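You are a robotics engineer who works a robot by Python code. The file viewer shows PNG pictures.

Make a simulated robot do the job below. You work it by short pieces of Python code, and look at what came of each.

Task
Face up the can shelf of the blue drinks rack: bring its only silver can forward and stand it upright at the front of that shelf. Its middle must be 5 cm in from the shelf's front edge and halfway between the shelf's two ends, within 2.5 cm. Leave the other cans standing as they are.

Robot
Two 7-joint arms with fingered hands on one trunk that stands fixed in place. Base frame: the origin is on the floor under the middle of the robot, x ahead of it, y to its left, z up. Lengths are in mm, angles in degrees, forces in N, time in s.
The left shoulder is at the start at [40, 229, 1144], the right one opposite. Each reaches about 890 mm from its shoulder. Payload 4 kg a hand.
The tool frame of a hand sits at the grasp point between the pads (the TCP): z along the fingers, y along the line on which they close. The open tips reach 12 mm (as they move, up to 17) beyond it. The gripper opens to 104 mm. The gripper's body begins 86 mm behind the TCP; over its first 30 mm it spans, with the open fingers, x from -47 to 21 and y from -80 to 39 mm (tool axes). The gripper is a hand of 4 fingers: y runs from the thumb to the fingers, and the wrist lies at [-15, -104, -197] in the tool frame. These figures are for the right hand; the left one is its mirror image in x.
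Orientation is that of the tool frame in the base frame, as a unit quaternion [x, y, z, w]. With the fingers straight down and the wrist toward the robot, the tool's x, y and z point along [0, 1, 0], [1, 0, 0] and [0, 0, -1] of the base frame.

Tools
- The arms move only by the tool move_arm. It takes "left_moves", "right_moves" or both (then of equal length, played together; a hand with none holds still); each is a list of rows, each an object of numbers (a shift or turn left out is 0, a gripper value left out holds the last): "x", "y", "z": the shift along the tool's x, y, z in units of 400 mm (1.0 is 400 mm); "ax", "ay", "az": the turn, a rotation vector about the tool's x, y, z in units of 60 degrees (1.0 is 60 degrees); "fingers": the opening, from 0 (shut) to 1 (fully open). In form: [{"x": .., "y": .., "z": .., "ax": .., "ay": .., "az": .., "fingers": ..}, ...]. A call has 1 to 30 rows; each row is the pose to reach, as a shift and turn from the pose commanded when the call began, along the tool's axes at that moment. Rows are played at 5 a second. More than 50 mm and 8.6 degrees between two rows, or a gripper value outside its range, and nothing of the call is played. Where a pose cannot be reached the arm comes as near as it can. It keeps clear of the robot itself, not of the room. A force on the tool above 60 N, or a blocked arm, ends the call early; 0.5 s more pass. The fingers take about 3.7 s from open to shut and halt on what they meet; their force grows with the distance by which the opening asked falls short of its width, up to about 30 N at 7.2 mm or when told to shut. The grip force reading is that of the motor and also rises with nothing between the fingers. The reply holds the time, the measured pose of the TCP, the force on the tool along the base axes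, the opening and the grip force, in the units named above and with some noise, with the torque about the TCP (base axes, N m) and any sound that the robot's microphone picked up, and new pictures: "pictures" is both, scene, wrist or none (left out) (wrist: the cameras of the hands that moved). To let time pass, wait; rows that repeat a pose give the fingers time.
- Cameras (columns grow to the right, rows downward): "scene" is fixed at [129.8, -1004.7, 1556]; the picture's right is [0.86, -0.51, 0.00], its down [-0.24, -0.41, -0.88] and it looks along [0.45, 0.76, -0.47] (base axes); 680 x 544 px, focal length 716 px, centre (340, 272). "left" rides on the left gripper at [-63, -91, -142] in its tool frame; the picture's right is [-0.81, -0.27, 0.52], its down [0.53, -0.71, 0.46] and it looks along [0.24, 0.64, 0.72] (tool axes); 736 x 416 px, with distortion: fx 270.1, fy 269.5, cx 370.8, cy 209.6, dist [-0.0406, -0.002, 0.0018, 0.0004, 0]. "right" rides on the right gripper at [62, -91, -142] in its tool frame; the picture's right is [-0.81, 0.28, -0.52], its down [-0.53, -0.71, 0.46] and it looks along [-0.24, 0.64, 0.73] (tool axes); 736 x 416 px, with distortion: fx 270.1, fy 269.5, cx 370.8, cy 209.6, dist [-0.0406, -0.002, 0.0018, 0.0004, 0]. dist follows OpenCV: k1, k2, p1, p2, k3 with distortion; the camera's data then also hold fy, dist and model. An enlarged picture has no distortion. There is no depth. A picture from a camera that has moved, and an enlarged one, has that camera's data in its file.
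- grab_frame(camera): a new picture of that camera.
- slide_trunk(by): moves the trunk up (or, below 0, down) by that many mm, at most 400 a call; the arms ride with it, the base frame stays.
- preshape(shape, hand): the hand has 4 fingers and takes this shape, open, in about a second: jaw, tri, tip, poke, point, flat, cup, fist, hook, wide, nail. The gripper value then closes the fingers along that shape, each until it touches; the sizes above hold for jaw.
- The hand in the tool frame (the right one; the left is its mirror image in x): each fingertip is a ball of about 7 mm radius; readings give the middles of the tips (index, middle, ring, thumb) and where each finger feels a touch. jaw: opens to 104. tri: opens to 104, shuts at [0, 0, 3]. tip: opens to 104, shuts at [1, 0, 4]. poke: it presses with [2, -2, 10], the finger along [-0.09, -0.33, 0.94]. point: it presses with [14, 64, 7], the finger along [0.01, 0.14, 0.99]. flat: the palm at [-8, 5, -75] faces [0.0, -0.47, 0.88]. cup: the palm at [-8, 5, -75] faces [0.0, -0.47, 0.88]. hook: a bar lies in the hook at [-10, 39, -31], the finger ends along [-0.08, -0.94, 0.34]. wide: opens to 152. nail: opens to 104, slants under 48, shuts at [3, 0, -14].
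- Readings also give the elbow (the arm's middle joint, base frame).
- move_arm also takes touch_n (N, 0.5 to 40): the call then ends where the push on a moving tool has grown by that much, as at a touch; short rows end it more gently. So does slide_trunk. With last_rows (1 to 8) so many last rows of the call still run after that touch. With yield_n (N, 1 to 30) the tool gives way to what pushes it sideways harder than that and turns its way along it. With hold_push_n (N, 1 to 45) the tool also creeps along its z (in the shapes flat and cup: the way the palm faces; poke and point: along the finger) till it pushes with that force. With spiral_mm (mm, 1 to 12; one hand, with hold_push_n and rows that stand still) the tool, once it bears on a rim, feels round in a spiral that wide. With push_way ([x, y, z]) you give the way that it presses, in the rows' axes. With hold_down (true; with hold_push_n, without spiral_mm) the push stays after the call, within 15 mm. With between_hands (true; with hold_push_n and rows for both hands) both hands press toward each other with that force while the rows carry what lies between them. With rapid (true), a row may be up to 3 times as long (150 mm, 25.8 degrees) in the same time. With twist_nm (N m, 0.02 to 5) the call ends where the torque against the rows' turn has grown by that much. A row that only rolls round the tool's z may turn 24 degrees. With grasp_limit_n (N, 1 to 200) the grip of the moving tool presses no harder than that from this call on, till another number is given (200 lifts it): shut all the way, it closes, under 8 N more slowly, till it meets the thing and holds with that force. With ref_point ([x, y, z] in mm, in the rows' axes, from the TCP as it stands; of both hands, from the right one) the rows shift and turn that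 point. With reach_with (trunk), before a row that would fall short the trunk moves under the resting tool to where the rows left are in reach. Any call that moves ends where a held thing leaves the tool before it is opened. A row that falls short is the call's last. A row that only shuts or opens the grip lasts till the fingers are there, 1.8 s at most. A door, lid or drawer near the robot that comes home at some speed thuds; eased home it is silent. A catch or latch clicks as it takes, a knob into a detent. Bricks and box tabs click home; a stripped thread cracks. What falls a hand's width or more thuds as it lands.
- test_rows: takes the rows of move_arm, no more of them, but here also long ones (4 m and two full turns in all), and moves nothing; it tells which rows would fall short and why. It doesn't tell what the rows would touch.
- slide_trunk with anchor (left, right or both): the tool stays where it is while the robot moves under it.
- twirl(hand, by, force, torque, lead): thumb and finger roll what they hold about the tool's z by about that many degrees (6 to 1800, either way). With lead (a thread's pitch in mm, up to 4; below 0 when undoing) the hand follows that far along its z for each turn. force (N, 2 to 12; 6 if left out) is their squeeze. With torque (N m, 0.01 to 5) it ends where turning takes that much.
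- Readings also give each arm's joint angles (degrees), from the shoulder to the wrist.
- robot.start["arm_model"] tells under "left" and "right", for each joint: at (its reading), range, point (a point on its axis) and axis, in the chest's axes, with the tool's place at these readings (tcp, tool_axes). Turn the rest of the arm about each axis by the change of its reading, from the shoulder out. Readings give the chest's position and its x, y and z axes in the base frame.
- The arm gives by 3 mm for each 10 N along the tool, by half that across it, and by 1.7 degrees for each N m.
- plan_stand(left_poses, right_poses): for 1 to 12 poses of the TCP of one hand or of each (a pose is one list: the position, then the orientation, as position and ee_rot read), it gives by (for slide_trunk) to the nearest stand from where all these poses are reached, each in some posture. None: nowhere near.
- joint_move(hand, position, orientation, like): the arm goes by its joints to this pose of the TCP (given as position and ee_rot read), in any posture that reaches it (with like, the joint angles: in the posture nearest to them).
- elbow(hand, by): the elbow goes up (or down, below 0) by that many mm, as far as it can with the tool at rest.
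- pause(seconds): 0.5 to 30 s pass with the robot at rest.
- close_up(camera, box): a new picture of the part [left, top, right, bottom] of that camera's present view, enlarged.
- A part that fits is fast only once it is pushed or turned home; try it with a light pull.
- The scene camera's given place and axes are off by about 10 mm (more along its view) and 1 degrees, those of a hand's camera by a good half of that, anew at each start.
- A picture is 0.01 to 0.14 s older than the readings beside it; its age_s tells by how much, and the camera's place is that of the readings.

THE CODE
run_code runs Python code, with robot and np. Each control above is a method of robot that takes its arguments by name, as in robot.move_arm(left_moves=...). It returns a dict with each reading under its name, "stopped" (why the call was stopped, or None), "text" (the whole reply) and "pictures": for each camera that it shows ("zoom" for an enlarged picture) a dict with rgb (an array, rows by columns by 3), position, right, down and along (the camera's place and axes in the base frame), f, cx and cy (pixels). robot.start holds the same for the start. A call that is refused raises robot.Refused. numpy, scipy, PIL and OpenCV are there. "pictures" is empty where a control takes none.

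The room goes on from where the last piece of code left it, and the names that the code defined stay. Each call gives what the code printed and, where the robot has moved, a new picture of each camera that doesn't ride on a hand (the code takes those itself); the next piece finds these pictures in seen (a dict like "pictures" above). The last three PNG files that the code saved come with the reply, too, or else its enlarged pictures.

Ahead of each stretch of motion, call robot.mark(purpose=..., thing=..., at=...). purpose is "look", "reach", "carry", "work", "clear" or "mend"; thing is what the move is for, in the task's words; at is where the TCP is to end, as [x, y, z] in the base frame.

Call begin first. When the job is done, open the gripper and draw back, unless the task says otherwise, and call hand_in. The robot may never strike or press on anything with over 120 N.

Request:
begin()

```text
The code runs in /workdir/runs/start0.
time: 0.0
left_position: [453.4, 37.7, 1315.2]
left_ee_rot: [0.706, 0.708, 0.0, 0.0]
left_force: [-0.2, 0.3, -1.0]
left_wrist_torque: [-0.04, 0.01, 0.01]
left_opening: 103.7
left_grasp_force: 0.0
left_shape: jaw
left_fingertips: [[-5.5, 58.1, 2.7], [11.5, 58.9, 4.0], [28.3, 59.8, -0.2], [0.7, -59.4, 1.8]]
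left_joint angles: [122.1, 18.3, -62.0, 92.0, 84.9, -116.4, 71.3]
left_elbow: [318.0, 311.2, 1336.9]
right_position: [438.8, -353.4, 1305.3]
right_ee_rot: [0.708, 0.707, -0.001, 0.001]
right_force: [0.1, 1.0, -0.2]
right_wrist_torque: [0.02, -0.02, -0.01]
right_opening: 103.6
right_grasp_force: 0.0
right_shape: jaw
right_fingertips: [[6.3, 57.4, 2.5], [-11.1, 59.9, 4.5], [-27.5, 58.9, 0.4], [-0.4, -59.2, 1.8]]
right_joint angles: [4.5, 130.4, 29.2, 98.6, -58.2, 75.8, -153.9]
right_elbow: [49.6, -479.7, 1379.4]
trunk travel left (down, up): [-349.0, 158.0]
chest position: [15.3, 0.1, 1142.0]
chest axes: [[0.9999, 0.0, -0.0134], [0.0, 1.0, 0.0], [0.0134, 0.0, 0.9999]]
at 0 s; pictures: scene
```

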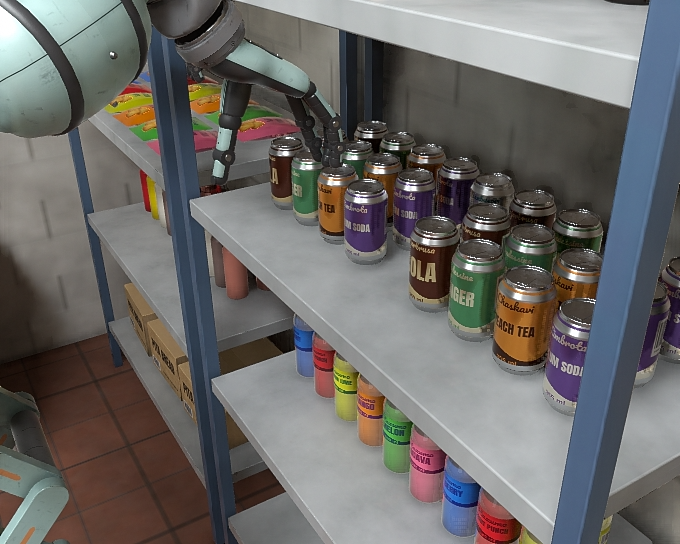

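```python
from PIL import Image
import json
print(robot.start.keys())
print(robot.start['arm_model'])
def save(p,name):
    Image.fromarray(p['rgb']).save(name)
sc=robot.grab_frame(camera='scene'); print(sc['text'])
P=sc['pictures']['scene']; print({k:v for k,v in P.items() if k!='rgb'})
l=robot.grab_frame(camera='left'); r=robot.grab_frame(camera='right')
L0=l['pictures']['left']; R0=r['pictures']['right']
print({k:v for k,v in L0.items() if k!='rgb'});print({k:v for k,v in R0.items() if k!='rgb'})
save(L0,'l.png'); save(R0,'r.png')
z=robot.close_up(camera='scene',box=[400,130,620,306]); save(z['pictures']['zoom'],'z.png')
```

```text
dict_keys(['stopped', 'text', 'time', 'left_position', 'left_ee_rot', 'left_force', 'left_wrist_torque', 'left_opening', 'left_grasp_force', 'left_shape', 'left_fingertips', 'left_joint angles', 'left_elbow', 'right_position', 'right_ee_rot', 'right_force', 'right_wrist_torque', 'right_opening', 'right_grasp_force', 'right_shape', 'right_fingertips', 'right_joint angles', 'right_elbow', 'trunk travel left (down, up)', 'chest position', 'chest axes', 'pictures', 'arm_model'])
{'left': {'at': [122.08, 18.28, -61.98, 92.04, 84.93, -116.4, 71.29], 'range': [[-66.0, 170.0], [-23.0, 147.0], [-147.0, 147.0], [2.0, 144.0], [-164.0, 164.0], [-115.0, 115.0], [-172.0, 172.0]], 'point': [[24.7, 157.9, 0.7], [24.7, 228.9, 0.7], [107.1, 261.3, 53.9], [298.8, 311.5, 194.7], [317.9, 234.4, 264.1], [307.1, 52.3, 377.0], [341.4, 52.4, 334.0]], 'axis': [[0.0, -1.0, 0.0], [-0.5425, 0.0, 0.8401], [-0.7977, -0.3136, -0.5151], [0.6026, -0.4461, -0.6617], [0.0506, 0.8489, -0.5262], [-0.74, -0.3219, -0.5906], [-0.6233, -0.0019, 0.782]], 'slides': [False, False, False, False, False, False, False], 'tcp': [416.9, 37.7, 182.6], 'tool_axes': [[-0.0021, 1.0, 0.0007],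 [0.9996, 0.0021, 0.0271], [0.0271, 0.0008, -0.9996]]}, 'right': {'at': [4.53, 130.41, 29.25, 98.64, -58.2, 75.77, -153.89], 'range': [[-66.0, 170.0], [-23.0, 147.0], [-147.0, 147.0], [2.0, 144.0], [-164.0, 164.0], [-115.0, 115.0], [-172.0, 172.0]], 'point': [[24.7, -157.9, 0.7], [24.7, -228.9, 0.7], [18.5, -307.6, 67.4], [29.4, -481.6, 236.8], [115.6, -459.9, 293.5], [294.5, -368.2, 368.4], [328.8, -368.2, 325.3]], 'axis': [[0.0, -1.0, 0.0], [-0.9957, 0.0, -0.0923], [-0.0598, -0.7615, 0.6454], [-0.5479, 0.5656, 0.6164], [0.834, 0.4275, 0.349], [-0.3449, 0.8974, -0.275], [0.6226, -0.0005, -0.7825]], 'slides': [False, False, False, False, False, False, False], 'tcp': [404.1, -353.3, 173.9], 'tool_axes': [[-0.0006, 1.0, -0.0011], [0.9997, 0.0006, 0.0263], [0.0263, -0.0011, -0.9997]]}}
taken
{'position': array([  129.8, -1004.7,  1556. ]), 'right': array([ 0.8601, -0.5101,  0.    ]), 'down': array([-0.2414, -0.4071, -0.8809]), 'along': array([ 0.4493,  0.7577, -0.4733]), 'f': 715.6, 'cx': 340.0, 'cy': 272.0, 'age_s': 0.102}
{'position': array([ 361.6,  -24.3, 1454.7]), 'right': array([-0.2735, -0.8106, -0.5178]), 'down': array([-0.7137,  0.5319, -0.4557]), 'along': array([ 0.6448,  0.245 , -0.7241]), 'f': 270.1, 'cx': 370.8, 'cy': 209.6, 'fy': 269.5, 'dist': array([-0.0406, -0.002 ,  0.0018,  0.0004,  0.    ]), 'model': 'radial', 'age_s': 0.105}
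{'position': array([ 347.5, -289.5, 1447.1]), 'right': array([ 0.275 , -0.8103,  0.5174]), 'down': array([-0.7136, -0.5327, -0.4549]), 'along': array([ 0.6442, -0.2441, -0.7248]), 'f': 270.1, 'cx': 370.8, 'cy': 209.6, 'fy': 269.5, 'dist': array([-0.0406, -0.002 ,  0.0018,  0.0004,  0.    ]), 'model': 'radial', 'age_s': 0.093}
at 0 s; pictures: l.png, r.png, z.png
```

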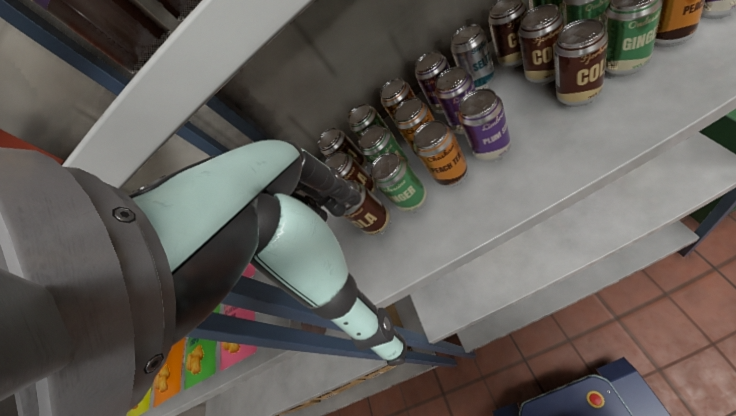

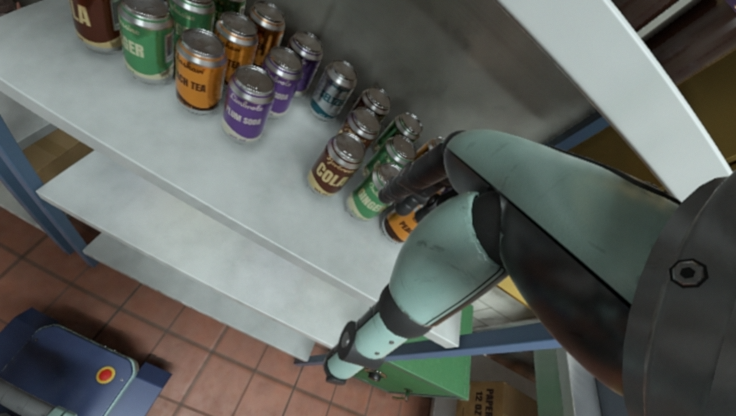

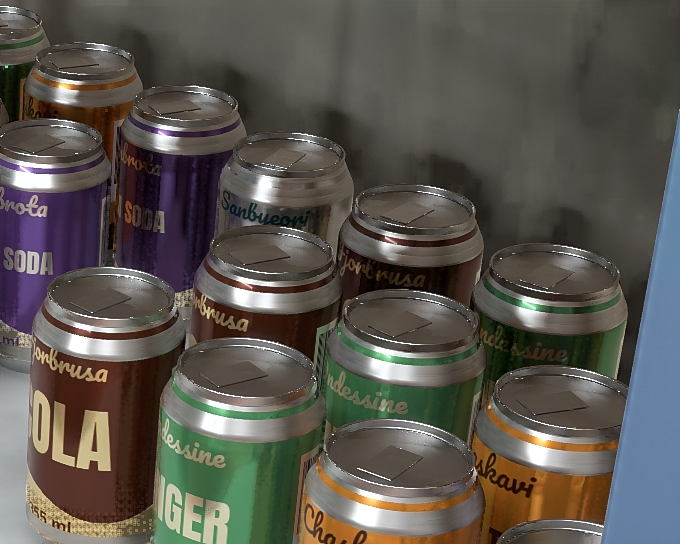

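```python
import cv2
def ray(P,u,v):
    if 'dist' in P and P.get('dist') is not None:
        K=np.array([[P['f'],0,P['cx']],[0,P['fy'],P['cy']],[0,0,1]])
        x,y=cv2.undistortPoints(np.array([[[u,v]]],float),K,np.array(P['dist'],float))[0,0]
    else:
        x=(u-P['cx'])/P['f']; y=(v-P['cy'])/P.get('fy',P['f'])
    d=np.array(P['right'])*x+np.array(P['down'])*y+np.array(P['along'])
    return np.array(P['position'],float), d/np.linalg.norm(d)
def proj(P,X):
    d=np.array(X,float)-P['position']
    c=np.array([d@P['right'],d@P['down'],d@P['along']])
    if 'dist' in P and P.get('dist') is not None:
        K=np.array([[P['f'],0,P['cx']],[0,P['fy'],P['cy']],[0,0,1]])
        return cv2.projectPoints(c[None],np.zeros(3),np.zeros(3),K,np.array(P['dist'],float))[0][0,0]
    return np.array([P['cx']+P['f']*c[0]/c[2],P['cy']+P.get('fy',P['f'])*c[1]/c[2]])
def tri(*rs):
    A=np.zeros((3,3));b=np.zeros(3)
    for o,d in rs:
        M=np.eye(3)-np.outer(d,d);A+=M;b+=M@o
    X=np.linalg.solve(A,b)
    return X,[float(np.linalg.norm(np.cross(X-o,d))) for o,d in rs]
def atz(r,z):
    o,d=r; return o+d*(z-o[2])/d[2]
def zoom(cam,box,name):
    p=robot.close_up(camera=cam,box=box)['pictures']['zoom']; save(p,name); print(name,p['rgb'].shape,{k:v for k,v in p.items() if k!='rgb'}); return p
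ZL=zoom('left',[400,0,640,170],'zl.png')
ZR=zoom('right',[200,30,440,200],'zr.png')
ZS=zoom('scene',[170,110,440,326],'zs.png')
ZS0=z['pictures']['zoom']
```

```text
zl.png (416, 736, 3) {'position': array([ 361.6,  -24.3, 1454.7]), 'right': array([-0.2735, -0.8106, -0.5178]), 'down': array([-0.7137,  0.5319, -0.4557]), 'along': array([ 0.6448,  0.245 , -0.7241]), 'f': 586.6, 'cx': 15.8, 'cy': 502.3, 'age_s': 0.105}
zr.png (416, 736, 3) {'position': array([ 347.5, -289.5, 1447.1]), 'right': array([ 0.275 , -0.8103,  0.5174]), 'down': array([-0.7136, -0.5327, -0.4549]), 'along': array([ 0.6442, -0.2441, -0.7248]), 'f': 628.7, 'cx': 493.0, 'cy': 438.4, 'age_s': 0.093}
zs.png (544, 680, 3) {'position': array([  129.8, -1004.7,  1556. ]), 'right': array([ 0.8601, -0.5101,  0.    ]), 'down': array([-0.2414, -0.4071, -0.8809]), 'along': array([ 0.4493,  0.7577, -0.4733]), 'f': 1802.3, 'cx': 428.1, 'cy': 408.0, 'age_s': 0.102}
at 0 s; pictures: zl.png, zr.png, zs.png
```

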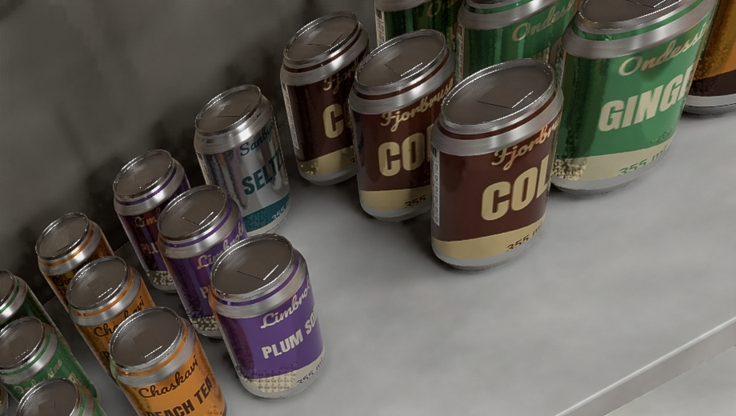

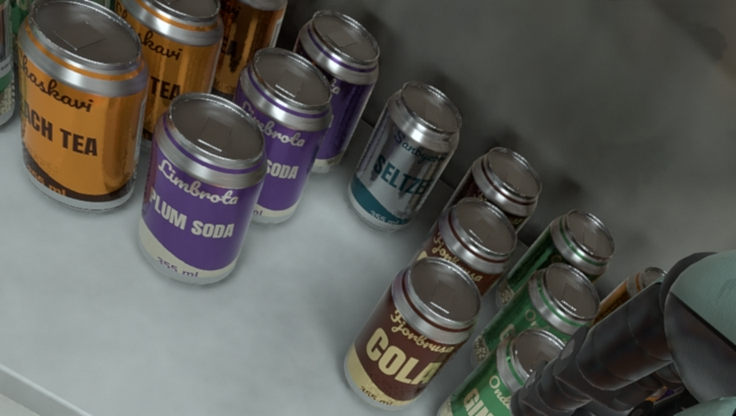

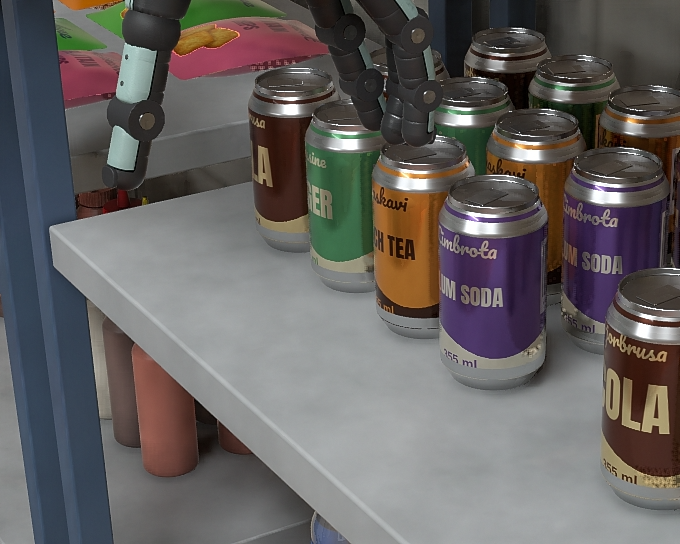

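```python
pts={'silver':((228,110),(431,108),(ZS0,289,153)),
'pf':((252,266),(216,127),(ZS,493,195)),
'pm':((192,212),(291,77),(ZS0,46,139)),
'pb':((143,174),(345,36),(ZS0,186,103)),
'cf':((497,94),(444,289),(ZS0,107,290)),
'cm':((403,60),(483,227),(ZS0,270,248)),
'cb':((321,38),(513,173),(ZS0,415,207)),
'of':((147,339),(83,30),(ZS,424,153))}
np.set_printoptions(precision=1,suppress=True)
for k,(a,b,c) in pts.items():
    X,e=tri(ray(ZL,*a),ray(ZR,*b)); X3,e3=tri(ray(ZL,*a),ray(ZR,*b),ray(*c))
    print(k,X,np.round(e,1),X3,np.round(e3,1))
big=lambda P,s:Image.fromarray(P['rgb']).resize((P['rgb'].shape[1]*s,P['rgb'].shape[0]*s),Image.LANCZOS)
big(L0,2).save('l.png');big(R0,2).save('r.png');big(P,2).save('s.png')
```

```text
silver [ 876.5 -227.1 1155.2] [5. 5.] [ 870.5 -226.1 1157.6] [4.3 6.1 1.9]
pf [ 689.2 -141.7 1160. ] [2.7 2.7] [ 690.3 -141.6 1155.7] [0.8 5.4 5.1]
pm [ 780.8 -143.8 1160.1] [3.9 3.9] [ 780.4 -143.8 1158.1] [2.  5.8 3.8]
pb [ 872.2 -142.6 1159.7] [5.5 5.5] [ 871.5 -142.6 1158.9] [4.5 6.5 2.1]
cf [ 698.7 -313.5 1152.5] [2.6 2.6] [ 692.6 -310.9 1156.3] [2.3 4.3 2.5]
cm [ 785.2 -315.2 1154.1] [3.7 3.7] [ 781.1 -313.7 1156.6] [3.7 4.1 0.7]
cb [ 881.1 -314.3 1152.6] [5.1 5.1] [ 872.9 -311.7 1156.9] [5.1 5.9 1.2]
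of [ 684.3  -59.1 1164.9] [3.2 3.2] [ 689.7  -57.9 1156.9] [1.9 6.6 5.3]
at 0 s; pictures: l.png, r.png, s.png
```

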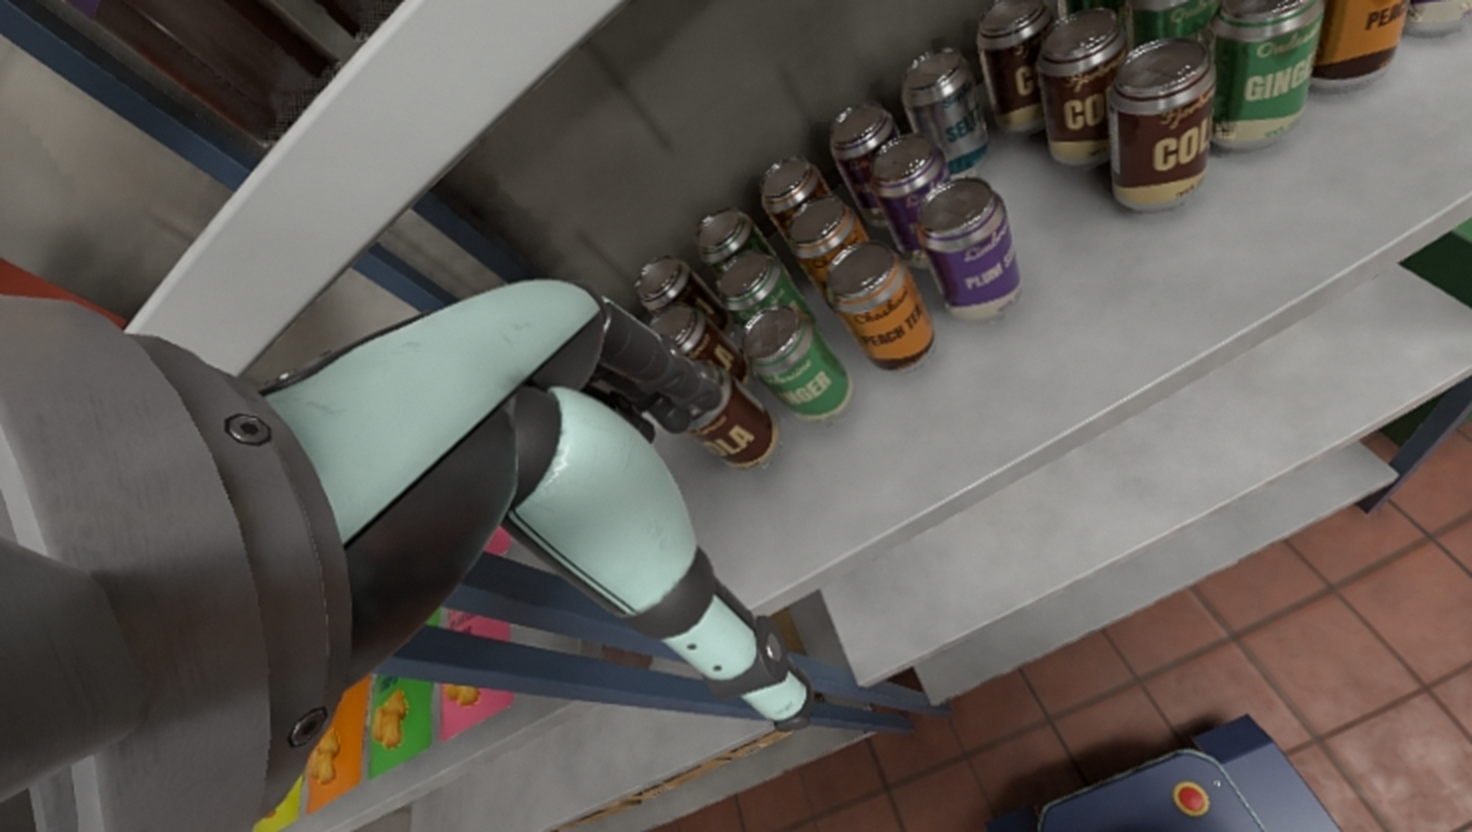

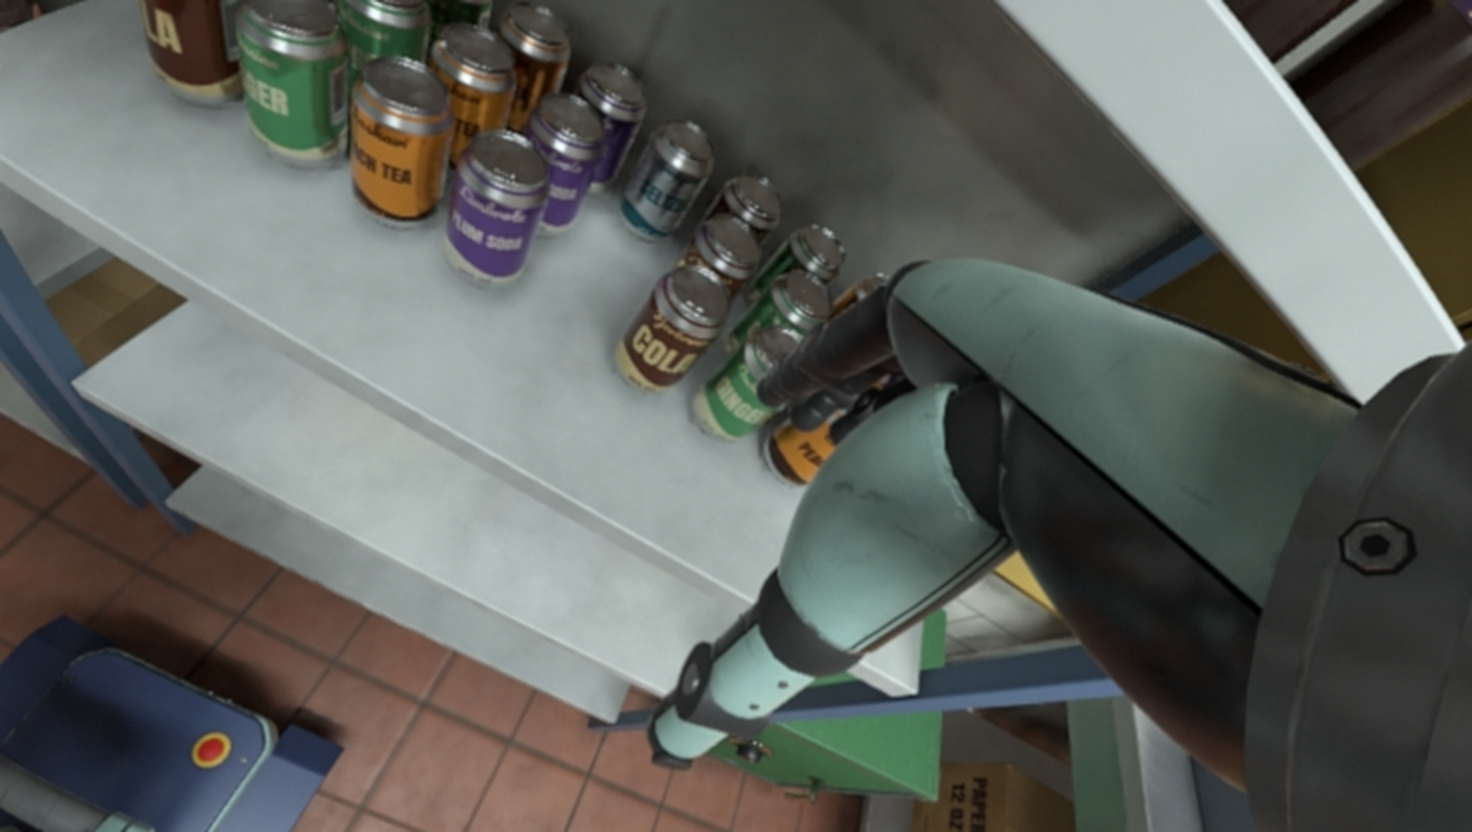

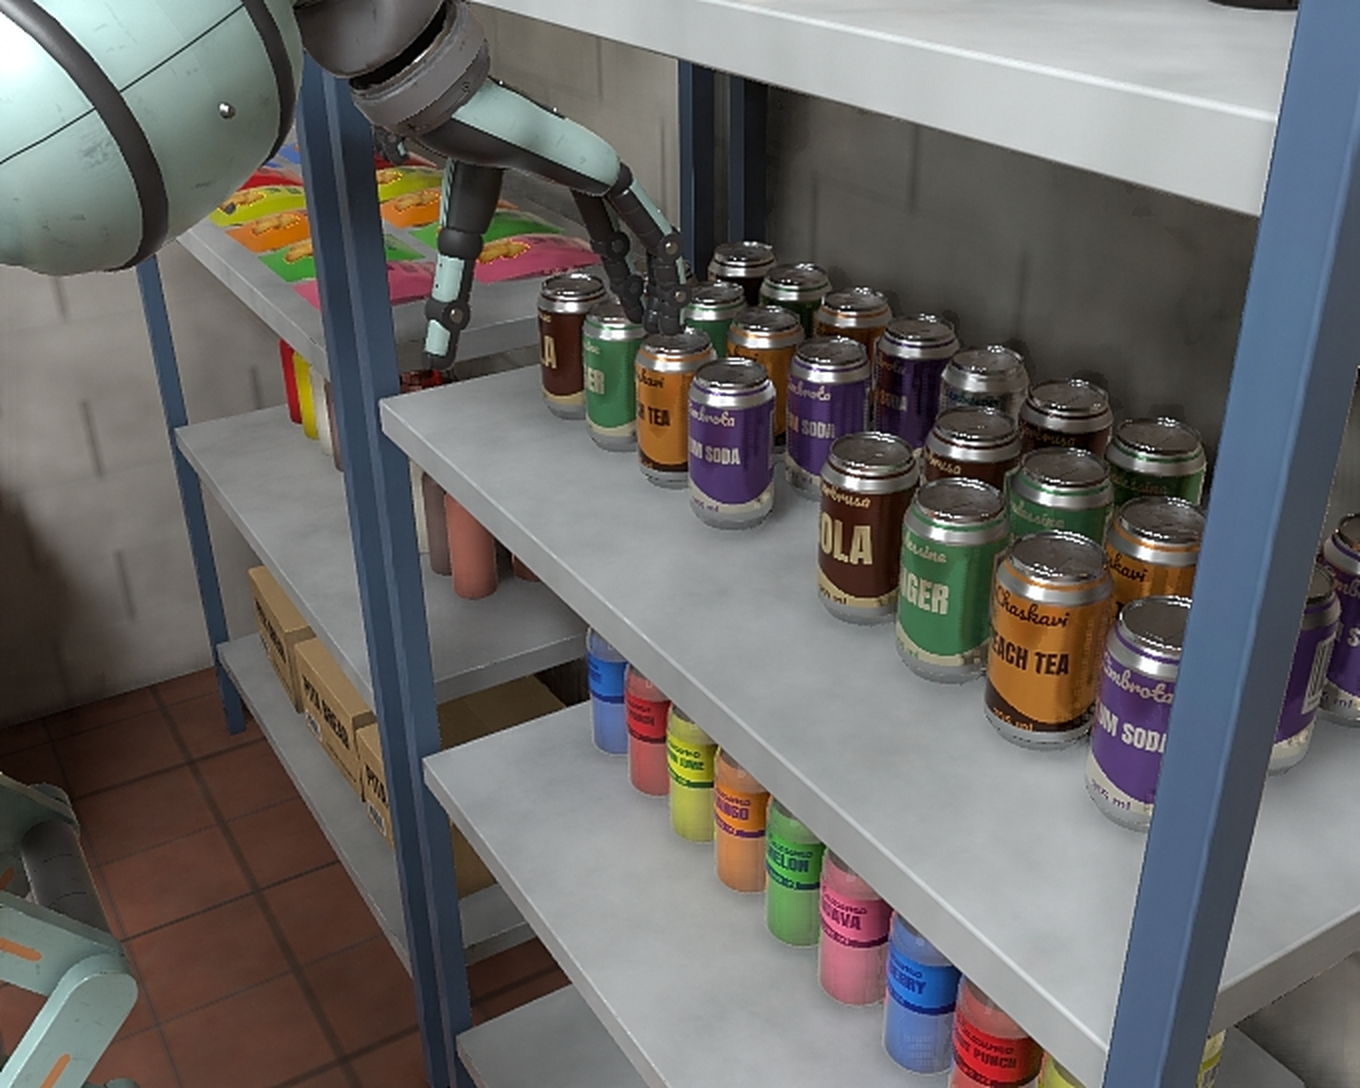

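```python
ZR2=zoom('right',[400,280,520,370],'a.png')
ZS2=zoom('scene',[480,384,680,544],'b.png')
ZL2=zoom('left',[320,250,480,360],'c.png')
for nm,Pp,l in [('scene front',P,[(381,401),(700,694),(1100,1052)]),('scene left end',P,[(381,401),(536,365)]),('scene right end',P,[(1222,992),(1359,922)]),
  ('R front',R0,[(0,155),(400,394),(745,615),(916,692),(920,625)]),('R left end',R0,[(0,35),(85,2)]),('L front',L0,[(760,607),(1100,420),(1470,195)])]:
    print(nm,[atz(ray(Pp,u/2-.25,v/2-.25),1035) for u,v in l])
```

```text
a.png (416, 736, 3) {'position': array([ 347.5, -289.5, 1447.1]), 'right': array([ 0.3, -0.8,  0.5]), 'down': array([-0.7, -0.5, -0.5]), 'along': array([ 0.6, -0.2, -0.7]), 'f': 1194.2, 'cx': -35.5, 'cy': -312.7, 'age_s': 0.093}
b.png (544, 680, 3) {'position': array([  129.8, -1004.7,  1556. ]), 'right': array([ 0.9, -0.5,  0. ]), 'down': array([-0.2, -0.4, -0.9]), 'along': array([ 0.4,  0.8, -0.5]), 'f': 2433.1, 'cx': -476.0, 'cy': -380.8, 'age_s': 0.102}
c.png (416, 736, 3) {'position': array([ 361.6,  -24.3, 1454.7]), 'right': array([-0.3, -0.8, -0.5]), 'down': array([-0.7,  0.5, -0.5]), 'along': array([ 0.6,  0.2, -0.7]), 'f': 996.1, 'cx': 257.8, 'cy': -149.4, 'age_s': 0.105}
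scene front [array([ 527. ,  220.4, 1035. ]), array([ 531.4, -352. , 1035. ]), array([ 538.2, -697.1, 1035. ])]
scene left end [array([ 527. ,  220.4, 1035. ]), array([ 693.8,  230.6, 1035. ])]
scene right end [array([ 616.4, -700.3, 1035. ]), array([ 715.6, -703.1, 1035. ])]
R front [array([ 545.,  143., 1035.]), array([ 547.2, -168.2, 1035. ]), array([ 526.8, -494.8, 1035. ]), array([ 540.3, -697.4, 1035. ]), array([ 609. , -696.1, 1035. ])]
R left end [array([ 627.8,  251.7, 1035. ]), array([ 703.4,  253. , 1035. ])]
L front [array([ 542. ,  163.8, 1035. ]), array([ 541.6, -142.4, 1035. ]), array([ 545.6, -427.4, 1035. ])]
at 0 s; pictures: a.png, b.png, c.png
```

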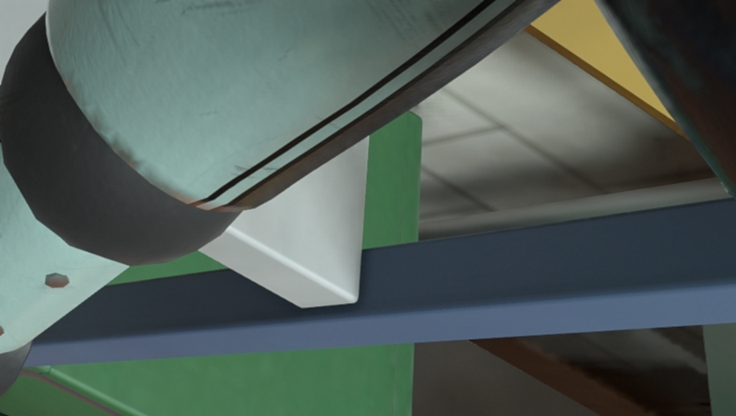

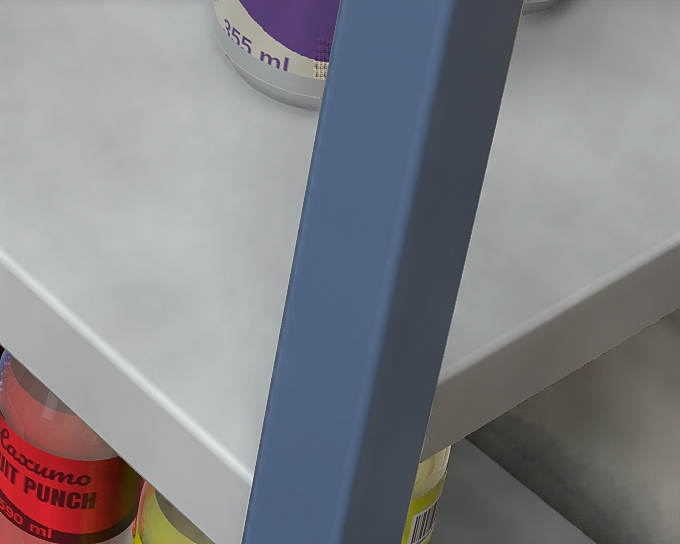

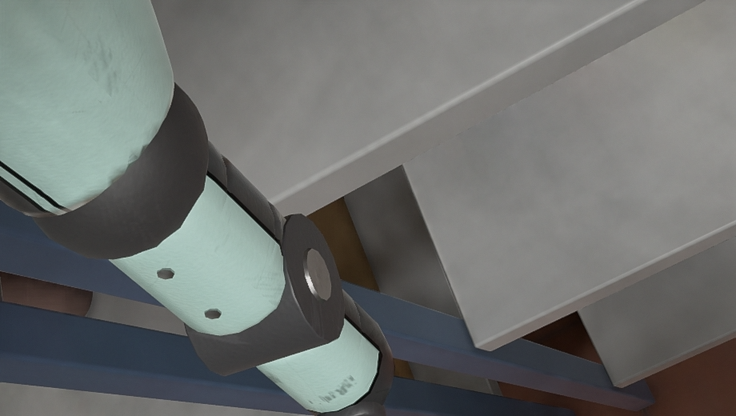

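```python
from scipy.optimize import least_squares
from scipy.spatial.transform import Rotation as Rot
np.set_printoptions(precision=2,suppress=True)
def h(u,v): return (u/2-.25,v/2-.25)
def corr(r,c):
    o,d=r; return o+c[:3], Rot.from_rotvec(np.radians(c[3:])).apply(d)
obs=[]  # (name, cam, ray)
for k,(a,b,c) in pts.items():
    obs+= [(k,1,ray(ZL,*a)),(k,2,ray(ZR,*b)),(k,0,ray(*c))]
obs+=[('k1',0,ray(ZS,293,83)),('k2',0,ray(ZS,507,42)),('k2',1,ray(L0,*h(663,278))),('k3',0,ray(ZS,575,71)),('k3',1,ray(L0,*h(724,232))),('k4',0,ray(ZS,535,125)),('k4',1,ray(ZL,98,282))]
cans=sorted(set(o[0] for o in obs))
# params: 18 cam, ztop, zs, yaw, xf, yl, yr, z2, z3, cans xy
def unpack(p):
    return p[:18].reshape(3,6),p[18:26],{k:p[26+2*i:28+2*i] for i,k in enumerate(cans)}
Rr=Rot.from_quat(robot.start['right_ee_rot']);tips=Rr.apply(robot.start['right_fingertips'])+robot.start['right_position']
print([proj(ZS,t) for t in tips])
def res(p):
    C,(zt,zs,yaw,xf,yl,yr,z2,z3),cx=unpack(p); out=[]
    Rz=Rot.from_euler('z',yaw,degrees=True)
    W=lambda x,y,z:Rz.apply([x-540,y+227,z])+[540,-227,0]
    def pt(X,cam,r,s=0.0017):
        o,d=corr(r,C[cam]); v=X-o; out.extend(np.cross(v/np.linalg.norm(v),d)/s)
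    def ln(A,B,cam,r,s=0.0017):
        o,d=corr(r,C[cam]); n=np.cross(A-o,B-o); out.append(n@d/np.linalg.norm(n)/s)
    for k,cam,r in obs: pt(np.r_[cx[k],zt],cam,r)
    pt(W(xf,yl,zs),0,ray(ZS,50,228)); pt(W(xf,yr,zs),2,ray(ZR2,356,299))
    pt(W(xf,yl,z2),0,ray(P,*h(424,760)));pt(W(xf,yl,z2),2,ray(R0,*h(73,383)),.003);pt(W(xf,yl,z2),1,ray(ZL2,476,346))
    pt(W(xf,yl,z3),0,ray(P,*h(457,1038)));pt(W(xf,yl,z3),2,ray(R0,*h(166,502)),.003);pt(W(xf,yl,z3),1,ray(ZL2,615,384))
    A,B=W(xf,yl,zs),W(xf,yr,zs)
    for cam,r in [(0,ray(ZS2,0,254)),(0,ray(ZS2,248,481)),(0,ray(ZS,398,543)),(1,ray(ZL2,275,205)),(1,ray(ZL2,640,2)),(1,ray(ZL,730,321)),(2,ray(ZR,0,368)),(2,ray(ZR2,232,229)),(2,ray(R0,*h(0,155)))]: ln(A,B,cam,r)
    for cam,r in [(0,ray(ZS2,442,378)),(0,ray(ZS2,679,236)),(2,ray(ZR2,369,140))]: ln(B,W(xf+300,yr,zs),cam,r)
    for cam,r in [(0,ray(ZS,250,182)),(2,ray(R0,*h(0,35))),(2,ray(R0,*h(85,2)))]: ln(A,W(xf+300,yl,zs),cam,r,.003)
    pt(tips[3],0,ray(ZS,122,175),.004)
    out.extend(C[0,:3]/10);out.extend(C[0,3:]/1)
    for i in (1,2): out.extend(C[i,:3]/4);out.extend(C[i,3:]/.5)
    return np.array(out)
p0=np.r_[np.zeros(18),1157,1035,0,540,235,-697,690,340,np.tile([750,-100],len(cans))]
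S=least_squares(res,p0,loss='soft_l1'); C,g,cx=unpack(S.x)
print(C,g,cx,np.sqrt(np.mean(S.fun**2)),sep='\n'); print(S.fun[-65:]); print('mid',(g[4]+g[5])/2)
print(np.sqrt(np.diag(np.linalg.inv(S.jac.T@S.jac)))[18:30])
```

```text
[array([381.47, 101.58]), array([406.52, 116.33]), array([423.91, 118.39]), array([136.72, 152.22])]
[[ 5.19  6.68  0.21  0.61  0.58 -0.6 ]
 [-5.63  2.01 11.2   0.12 -0.21 -0.4 ]
 [ 5.78 -2.9  -2.63  0.1   0.26  0.13]]
[1161.04 1037.79   -0.16  543.17  243.65 -693.98  615.03  191.62]
{'cb': array([ 871.91, -315.05]), 'cf': array([ 691.95, -314.29]), 'cm': array([ 779.5 , -316.68]), 'k1': array([689.32, 110.24]), 'k2': array([866.9, 105.1]), 'k3': array([866.64,  22.87]), 'k4': array([784.18, -57.91]), 'of': array([692.82, -59.94]), 'pb': array([ 875.7 , -145.43]), 'pf': array([ 691.82, -144.87]), 'pm': array([ 784.06, -146.73]), 'silver': array([ 872.03, -229.59])}
0.4857250176053915
[ 0.46  0.89 -0.11 -0.58 -0.09 -0.12  0.12  0.18  0.29 -0.05  0.18 -0.08
  0.06  0.05 -0.37 -0.02 -0.1   0.25 -0.32 -0.05  0.17  0.18  0.21 -0.22
 -0.19 -0.11 -0.05  0.07  0.01 -0.51  0.36  1.16  0.24 -0.3  -0.2   1.22
 -0.08 -0.99  0.36 -0.66  0.61 -0.31  0.23 -0.1  -0.29  0.15  0.1   0.52
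  0.67  0.02  0.61  0.58 -0.6  -1.41  0.5   2.8   0.25 -0.41 -0.8   1.45
 -0.72 -0.66  0.2   0.51  0.26]
mid -225.16395249370476
[ 4.06  5.42  0.38  4.29  8.75  6.53 11.09 16.63  6.93  4.96  5.02  4.24]
at 0 s; pictures: none, as the robot has not moved
```

```python
ZH=zoom('scene',[140,0,380,192],'a.png')
ZW=zoom('left',[190,0,490,170],'b.png')
ZW2=zoom('right',[270,0,620,200],'c.png')
def atx(r,x):
    o,d=r; return o+d*(x-o[0])/d[0]
def aty(r,y):
    o,d=r; return o+d*(y-o[1])/d[1]
print('upper shelf',[atx(corr(ray(P,*h(*q)),C[0]),543) for q in [(690,62),(1258,214),(1275,120),(640,0)]])
print('back edge',atz(corr(ray(ZR,367,121),C[2]),1037),atz(corr(ray(ZR,455,172),C[2]),1037),atz(corr(ray(ZL,120,246),C[1]),1037))
```

```text
a.png (544, 680, 3) {'position': array([  129.8, -1004.7,  1556. ]), 'right': array([ 0.86, -0.51,  0.  ]), 'down': array([-0.24, -0.41, -0.88]), 'along': array([ 0.45,  0.76, -0.47]), 'f': 2027.6, 'cx': 566.7, 'cy': 770.7, 'age_s': 0.102}
b.png (416, 736, 3) {'position': array([ 361.6,  -24.3, 1454.7]), 'right': array([-0.27, -0.81, -0.52]), 'down': array([-0.71,  0.53, -0.46]), 'along': array([ 0.64,  0.24, -0.72]), 'f': 614.3, 'cx': 444.5, 'cy': 506.4, 'age_s': 0.105}
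c.png (416, 736, 3) {'position': array([ 347.5, -289.5, 1447.1]), 'right': array([ 0.28, -0.81,  0.52]), 'down': array([-0.71, -0.53, -0.45]), 'along': array([ 0.64, -0.24, -0.72]), 'f': 513.0, 'cx': 211.0, 'cy': 434.2, 'age_s': 0.093}
upper shelf [array([ 543.  , -332.04, 1426.95]), array([ 543.  , -693.05, 1426.72]), array([ 543.  , -693.19, 1457.37]), array([ 543.  , -280.76, 1452.41])]
back edge [ 992.97 -163.68 1037.  ] [1019.24 -268.22 1037.  ] [ 991.17 -117.57 1037.  ]
at 0 s; pictures: a.png, b.png, c.png
```

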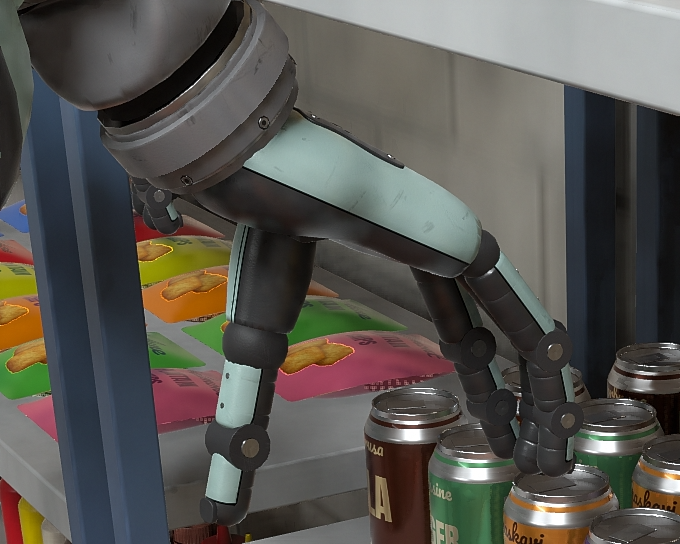

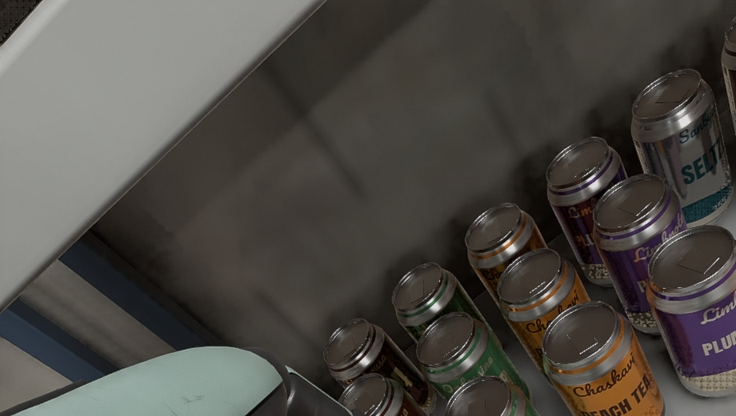

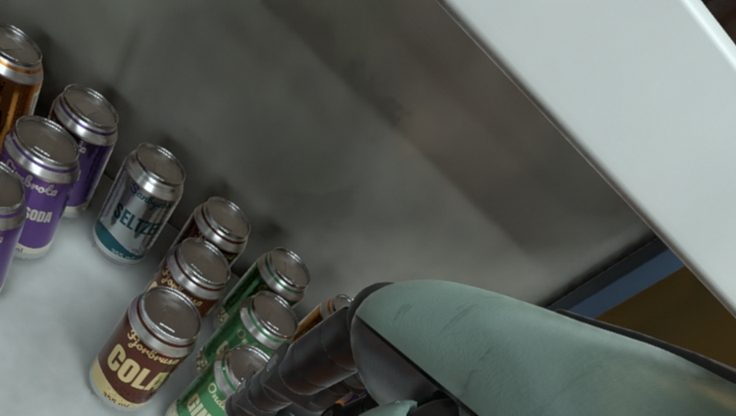

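```python
T0=np.array(robot.start['right_position'])
def tool_pt(u,v,x): return Rr.inv().apply(aty(corr(ray(ZH,u,v),C[0]),T0[1]+x)-T0)
for nm,x,l in [('ring',-28,[(556,457),(560,418),(547,348),(480,252)]),('index',6,[(505,443),(497,408),(470,346),(425,255)]),('thumb',0,[(224,508),(238,445),(254,345),(275,225)]),('flange',-15,[(200,110)])]:
    print(nm,[tool_pt(u,v,x) for u,v in l])
AM=robot.start['arm_model']['right']
print(np.linalg.norm(np.diff(np.array(AM['point']),axis=0),axis=1))
def fk(q,chest=None,axes=None,allp=False):
    chest=np.array(robot.start['chest position'] if chest is None else chest); A=np.array(robot.start['chest axes'] if axes is None else axes).T
    R=np.eye(3);t=np.zeros(3);ps=[]
    for i in range(7):
        p=np.array(AM['point'][i]);a=np.array(AM['axis'][i]); ps.append(R@p+t)
        Ri=Rot.from_rotvec(a/np.linalg.norm(a)*np.radians(q[i]-AM['at'][i])).as_matrix()
        t=t+R@(p-Ri@p);R=R@Ri
    X=chest+A@(R@np.array(AM['tcp'])+t); O=A@R@np.array(AM['tool_axes']).T
    return (X,O,chest+np.array(ps)@A.T) if allp else (X,O)
print(fk(AM['at'],allp=True))
q=np.array(AM['at']);q[3]=2;X,O,ps=fk(q,allp=True);print('max',np.linalg.norm(ps[5]-ps[1]))
for e in (10,20,30,40,60):
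    q[3]=e;X,O,ps=fk(q,allp=True);print(e,np.linalg.norm(ps[5]-ps[1]))
```

```text
ring [array([-27.92,  61.81,  -0.88]), array([-27.95,  63.81, -15.48]), array([-28.04,  58.84, -42.5 ]), array([-28.18,  32.76, -80.54])]
index [array([ 6.09, 59.32,  2.82]), array([  6.05,  56.3 , -11.59]), array([  5.96,  45.7 , -37.27]), array([  5.83,  28.78, -73.29])]
thumb [array([ -0.08, -58.78,   2.82]), array([ -0.13, -51.3 , -19.07]), array([ -0.21, -42.02, -53.34]), array([ -0.31, -30.62, -92.89])]
flange [array([ -15.47,  -59.31, -135.55])]
[ 71.   103.35 243.09 105.43 214.53  55.08]
(array([ 421.69, -353.2 , 1310.47]), array([[-0.  ,  1.  ,  0.01],
       [ 1.  ,  0.  , -0.  ],
       [-0.  ,  0.01, -1.  ]]), array([[  40.01, -157.8 , 1142.37],
       [  40.01, -228.8 , 1142.37],
       [  34.7 , -307.5 , 1209.15],
       [  47.87, -481.5 , 1378.38],
       [ 134.82, -459.8 , 1433.92],
       [ 314.71, -368.1 , 1506.42],
       [ 348.43, -368.1 , 1462.86]]))
max 660.9680950843782
10 662.8022789610345
20 660.5631503286553
30 653.3064334178972
40 641.0877016222173
60 602.1759478814171
at 0 s; pictures: none, as the robot has not moved
```

```python
ZSH=1037.5
others=np.array([(x,y) for x in (692,782,873) for y in (110,25,-60,-145,-315,-400,-485,-570)],float)
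SIL=np.array([872,-229.5])
prof=np.array([(33,0),(33,104),(27.5,117),(27.5,122.5),(0,122.5)],float)
def can_d(Pw,c):
    r=np.linalg.norm(Pw[:,:2]-c,axis=1); zz=Pw[:,2]-ZSH; Q=np.c_[r,zz]; d=np.full(len(Q),1e9)
    for a,b in zip(prof[:-1],prof[1:]):
        t=np.clip((Q-a)@(b-a)/((b-a)@(b-a)),0,1); d=np.minimum(d,np.linalg.norm(Q-a-t[:,None]*(b-a),axis=1))
    ins=(zz<122.5)&(r<np.interp(zz,[0,104,117,122.5],[33,33,27.5,27.5]))
    return np.where(ins,-d,d)
def hand(w):
    dl=(104-w)/2; pts_=[];rs=[];nm=[]
    def chain(n,l):
        for (a,ra),(b,rb) in zip(l[:-1],l[1:]):
            for t in np.linspace(0,1,6): pts_.append(np.array(a)*(1-t)+np.array(b)*t);rs.append(ra*(1-t)+rb*t);nm.append(n)
    chain('ring',[((-28,60-dl,0),7),((-28,62-.8*dl,-16),9),((-28,57-.5*dl,-42),9.5),((-28,31,-80),11)])
    chain('mid',[((-11,59-dl,4),7),((-11,62-.8*dl,-14),9),((-11,57-.5*dl,-42),9.5),((-11,31,-78),11)])
    chain('index',[((6,59-dl,3),7),((7,56-.8*dl,-12),9),((9,48-.5*dl,-37),9.5),((11,29,-73),11)])
    chain('thumb',[((0,-59+dl,2),8),((0,-51+.75*dl,-19),11),((0,-42+.4*dl,-53),12),((0,-31,-93),16)])
    for x in (-33,-12,8): chain('palm',[((x,22,-84),14),((x,-40,-115),16)])
    chain('wrist',[((-15,-59,-136),40),((-15,-104,-197),48)])
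    chain('cam',[((62,-91,-142),25),((30,-80,-150),25)])
    return np.array(pts_),np.array(rs),np.array(nm)
def ori(psi,phi,roll):
    B=np.array([[0,0,1],[0,-1,0],[1,0,0]],float).T
    return Rot.from_euler('z',psi,degrees=True)*Rot.from_euler('x',-roll,degrees=True)*Rot.from_euler('y',phi,degrees=True)*Rot.from_matrix(B)
def clear(T,R,w,cs):
    p,r,n=hand(w);Pw=R.apply(p)+T
    d=np.min([can_d(Pw,c) for c in cs],axis=0)-r
    return {k:round(float(d[n==k].min()),1) for k in ('thumb','index','mid','ring','palm','wrist')}
for phi in (40,45,50,55):
  for psi in (30,40,50,60):
    for roll in (0,10):
        R=ori(psi,phi,roll); T=np.r_[SIL,1132]-R.apply([-5,0,3]); Wp=T+R.apply([-15,-104,-197])
        print(phi,psi,roll,'reach',round(np.hypot(Wp[0]-40,Wp[1]+229)),'wz',round(Wp[2]),clear(T,R,88,others),min(clear(T,R,88,[SIL]).values()))
print(ori(40,45,10).as_matrix())
```

```text
40 30 0 reach 642 wz 1253 {'thumb': 5.1, 'index': 2.1, 'mid': -14.8, 'ring': -21.8, 'palm': -2.7, 'wrist': 41.2} 5.1
40 30 10 reach 633 wz 1233 {'thumb': 5.1, 'index': 9.0, 'mid': -9.6, 'ring': -20.3, 'palm': 0.7, 'wrist': 27.1} 5.4
40 40 0 reach 643 wz 1253 {'thumb': 13.2, 'index': 5.1, 'mid': -13.5, 'ring': -26.2, 'palm': -1.8, 'wrist': 27.0} 5.1
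40 40 10 reach 630 wz 1233 {'thumb': 13.2, 'index': 12.3, 'mid': -7.7, 'ring': -20.6, 'palm': -0.7, 'wrist': 27.9} 5.4
40 50 0 reach 652 wz 1253 {'thumb': 22.0, 'index': 9.0, 'mid': -10.3, 'ring': -24.6, 'palm': -0.7, 'wrist': 16.9} 5.1
40 50 10 reach 636 wz 1233 {'thumb': 22.0, 'index': 15.5, 'mid': -5.0, 'ring': -18.3, 'palm': -1.3, 'wrist': 12.8} 5.4
40 60 0 reach 668 wz 1253 {'thumb': 27.2, 'index': 13.1, 'mid': -7.0, 'ring': -20.0, 'palm': -7.5, 'wrist': 13.7} 5.1
40 60 10 reach 650 wz 1233 {'thumb': 22.0, 'index': 18.6, 'mid': -0.6, 'ring': -13.4, 'palm': -3.9, 'wrist': 3.4} 5.4
45 30 0 reach 652 wz 1266 {'thumb': 4.8, 'index': 4.4, 'mid': -13.7, 'ring': -21.6, 'palm': 4.6, 'wrist': 48.5} 5.1
45 30 10 reach 641 wz 1246 {'thumb': 4.8, 'index': 10.9, 'mid': -8.2, 'ring': -19.2, 'palm': 8.3, 'wrist': 34.4} 5.2
45 40 0 reach 652 wz 1266 {'thumb': 12.9, 'index': 8.3, 'mid': -11.5, 'ring': -24.2, 'palm': 6.7, 'wrist': 35.7} 5.1
45 40 10 reach 637 wz 1246 {'thumb': 12.9, 'index': 15.0, 'mid': -6.0, 'ring': -18.5, 'palm': 7.7, 'wrist': 36.3} 5.2
45 50 0 reach 659 wz 1266 {'thumb': 21.6, 'index': 13.0, 'mid': -8.1, 'ring': -21.9, 'palm': 3.0, 'wrist': 26.6} 5.1
45 50 10 reach 641 wz 1246 {'thumb': 21.6, 'index': 19.0, 'mid': -1.9, 'ring': -16.0, 'palm': 7.2, 'wrist': 22.4} 5.2
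45 60 0 reach 672 wz 1266 {'thumb': 30.5, 'index': 17.8, 'mid': -2.8, 'ring': -16.8, 'palm': -0.3, 'wrist': 23.2} 5.1
45 60 10 reach 652 wz 1246 {'thumb': 30.2, 'index': 22.8, 'mid': 3.7, 'ring': -10.9, 'palm': 3.1, 'wrist': 13.3} 5.2
50 30 0 reach 662 wz 1279 {'thumb': 4.4, 'index': 6.8, 'mid': -11.1, 'ring': -21.2, 'palm': 12.4, 'wrist': 52.3} 5.2
50 30 10 reach 651 wz 1258 {'thumb': 4.5, 'index': 12.8, 'mid': -6.1, 'ring': -18.1, 'palm': 16.2, 'wrist': 36.6} 5.1
50 40 0 reach 661 wz 1279 {'thumb': 12.5, 'index': 11.5, 'mid': -9.5, 'ring': -21.7, 'palm': 15.1, 'wrist': 44.6} 5.2
50 40 10 reach 646 wz 1258 {'thumb': 12.5, 'index': 17.6, 'mid': -3.4, 'ring': -16.3, 'palm': 16.2, 'wrist': 45.0} 5.1
50 50 0 reach 666 wz 1279 {'thumb': 21.2, 'index': 16.9, 'mid': -4.8, 'ring': -17.8, 'palm': 8.3, 'wrist': 36.2} 5.2
50 50 10 reach 647 wz 1258 {'thumb': 21.2, 'index': 22.4, 'mid': 1.6, 'ring': -12.6, 'palm': 15.1, 'wrist': 32.0} 5.1
50 60 0 reach 677 wz 1279 {'thumb': 30.1, 'index': 22.2, 'mid': 1.8, 'ring': -12.3, 'palm': 6.6, 'wrist': 32.2} 5.2
50 60 10 reach 655 wz 1258 {'thumb': 30.1, 'index': 26.9, 'mid': 7.5, 'ring': -8.9, 'palm': 9.9, 'wrist': 23.0} 5.1
55 30 0 reach 674 wz 1290 {'thumb': 4.1, 'index': 9.1, 'mid': -9.8, 'ring': -20.6, 'palm': 20.3, 'wrist': 55.2} 5.2
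55 30 10 reach 663 wz 1270 {'thumb': 4.2, 'index': 14.7, 'mid': -4.7, 'ring': -16.7, 'palm': 24.1, 'wrist': 38.6} 5.0
55 40 0 reach 671 wz 1290 {'thumb': 12.2, 'index': 14.5, 'mid': -7.2, 'ring': -19.4, 'palm': 20.0, 'wrist': 53.5} 5.2
55 40 10 reach 655 wz 1270 {'thumb': 12.2, 'index': 20.1, 'mid': -0.6, 'ring': -13.9, 'palm': 24.4, 'wrist': 50.1} 5.0
55 50 0 reach 674 wz 1290 {'thumb': 20.9, 'index': 20.5, 'mid': -0.9, 'ring': -14.5, 'palm': 14.1, 'wrist': 45.5} 5.2
55 50 10 reach 654 wz 1270 {'thumb': 20.9, 'index': 25.5, 'mid': 5.0, 'ring': -10.1, 'palm': 20.6, 'wrist': 41.6} 5.0
55 60 0 reach 683 wz 1290 {'thumb': 29.8, 'index': 26.4, 'mid': 6.3, 'ring': -7.9, 'palm': 13.2, 'wrist': 41.0} 5.2
55 60 10 reach 659 wz 1270 {'thumb': 29.8, 'index': 30.7, 'mid': 11.4, 'ring': -4.7, 'palm': 16.5, 'wrist': 32.5} 5.0
[[ 0.46  0.63  0.62]
 [ 0.55 -0.75  0.36]
 [ 0.7   0.17 -0.7 ]]
at 0 s; pictures: none, as the robot has not moved
```

```python
def pose(T,R): return [float(v) for v in np.r_[T,R.as_quat()]]
for (psi,phi,roll) in [(60,55,10),(70,60,15),(70,60,20),(80,70,20),(90,90,20),(90,90,25),(130,125,10)]:
    R=ori(psi,phi,roll); T=np.r_[SIL,1132]-R.apply([-5,0,3]); Wp=T+R.apply([-15,-104,-197])
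    try:
        r=robot.plan_stand(right_poses=[pose(T,R)]); print(psi,phi,roll,round(np.hypot(Wp[0]-40,Wp[1]+229)),Wp,r['text'])
    except robot.Refused as e: print('ref',e)
```

```text
60 55 10 659 [ 698.07 -271.   1269.63] by: None
70 60 15 662 [ 699.53 -282.36 1267.56] by: None
70 60 20 651 [ 688.94 -278.51 1254.49] by: None
80 70 20 662 [ 700.1  -278.19 1269.82] by: None
90 90 20 666 [ 705.87 -239.5  1284.37] by: None
90 90 25 653 [ 693.22 -239.5  1269.31] by: None
130 125 10 663 [ 702.51 -232.66 1280.93] by: None
at 0 s; pictures: scene
```

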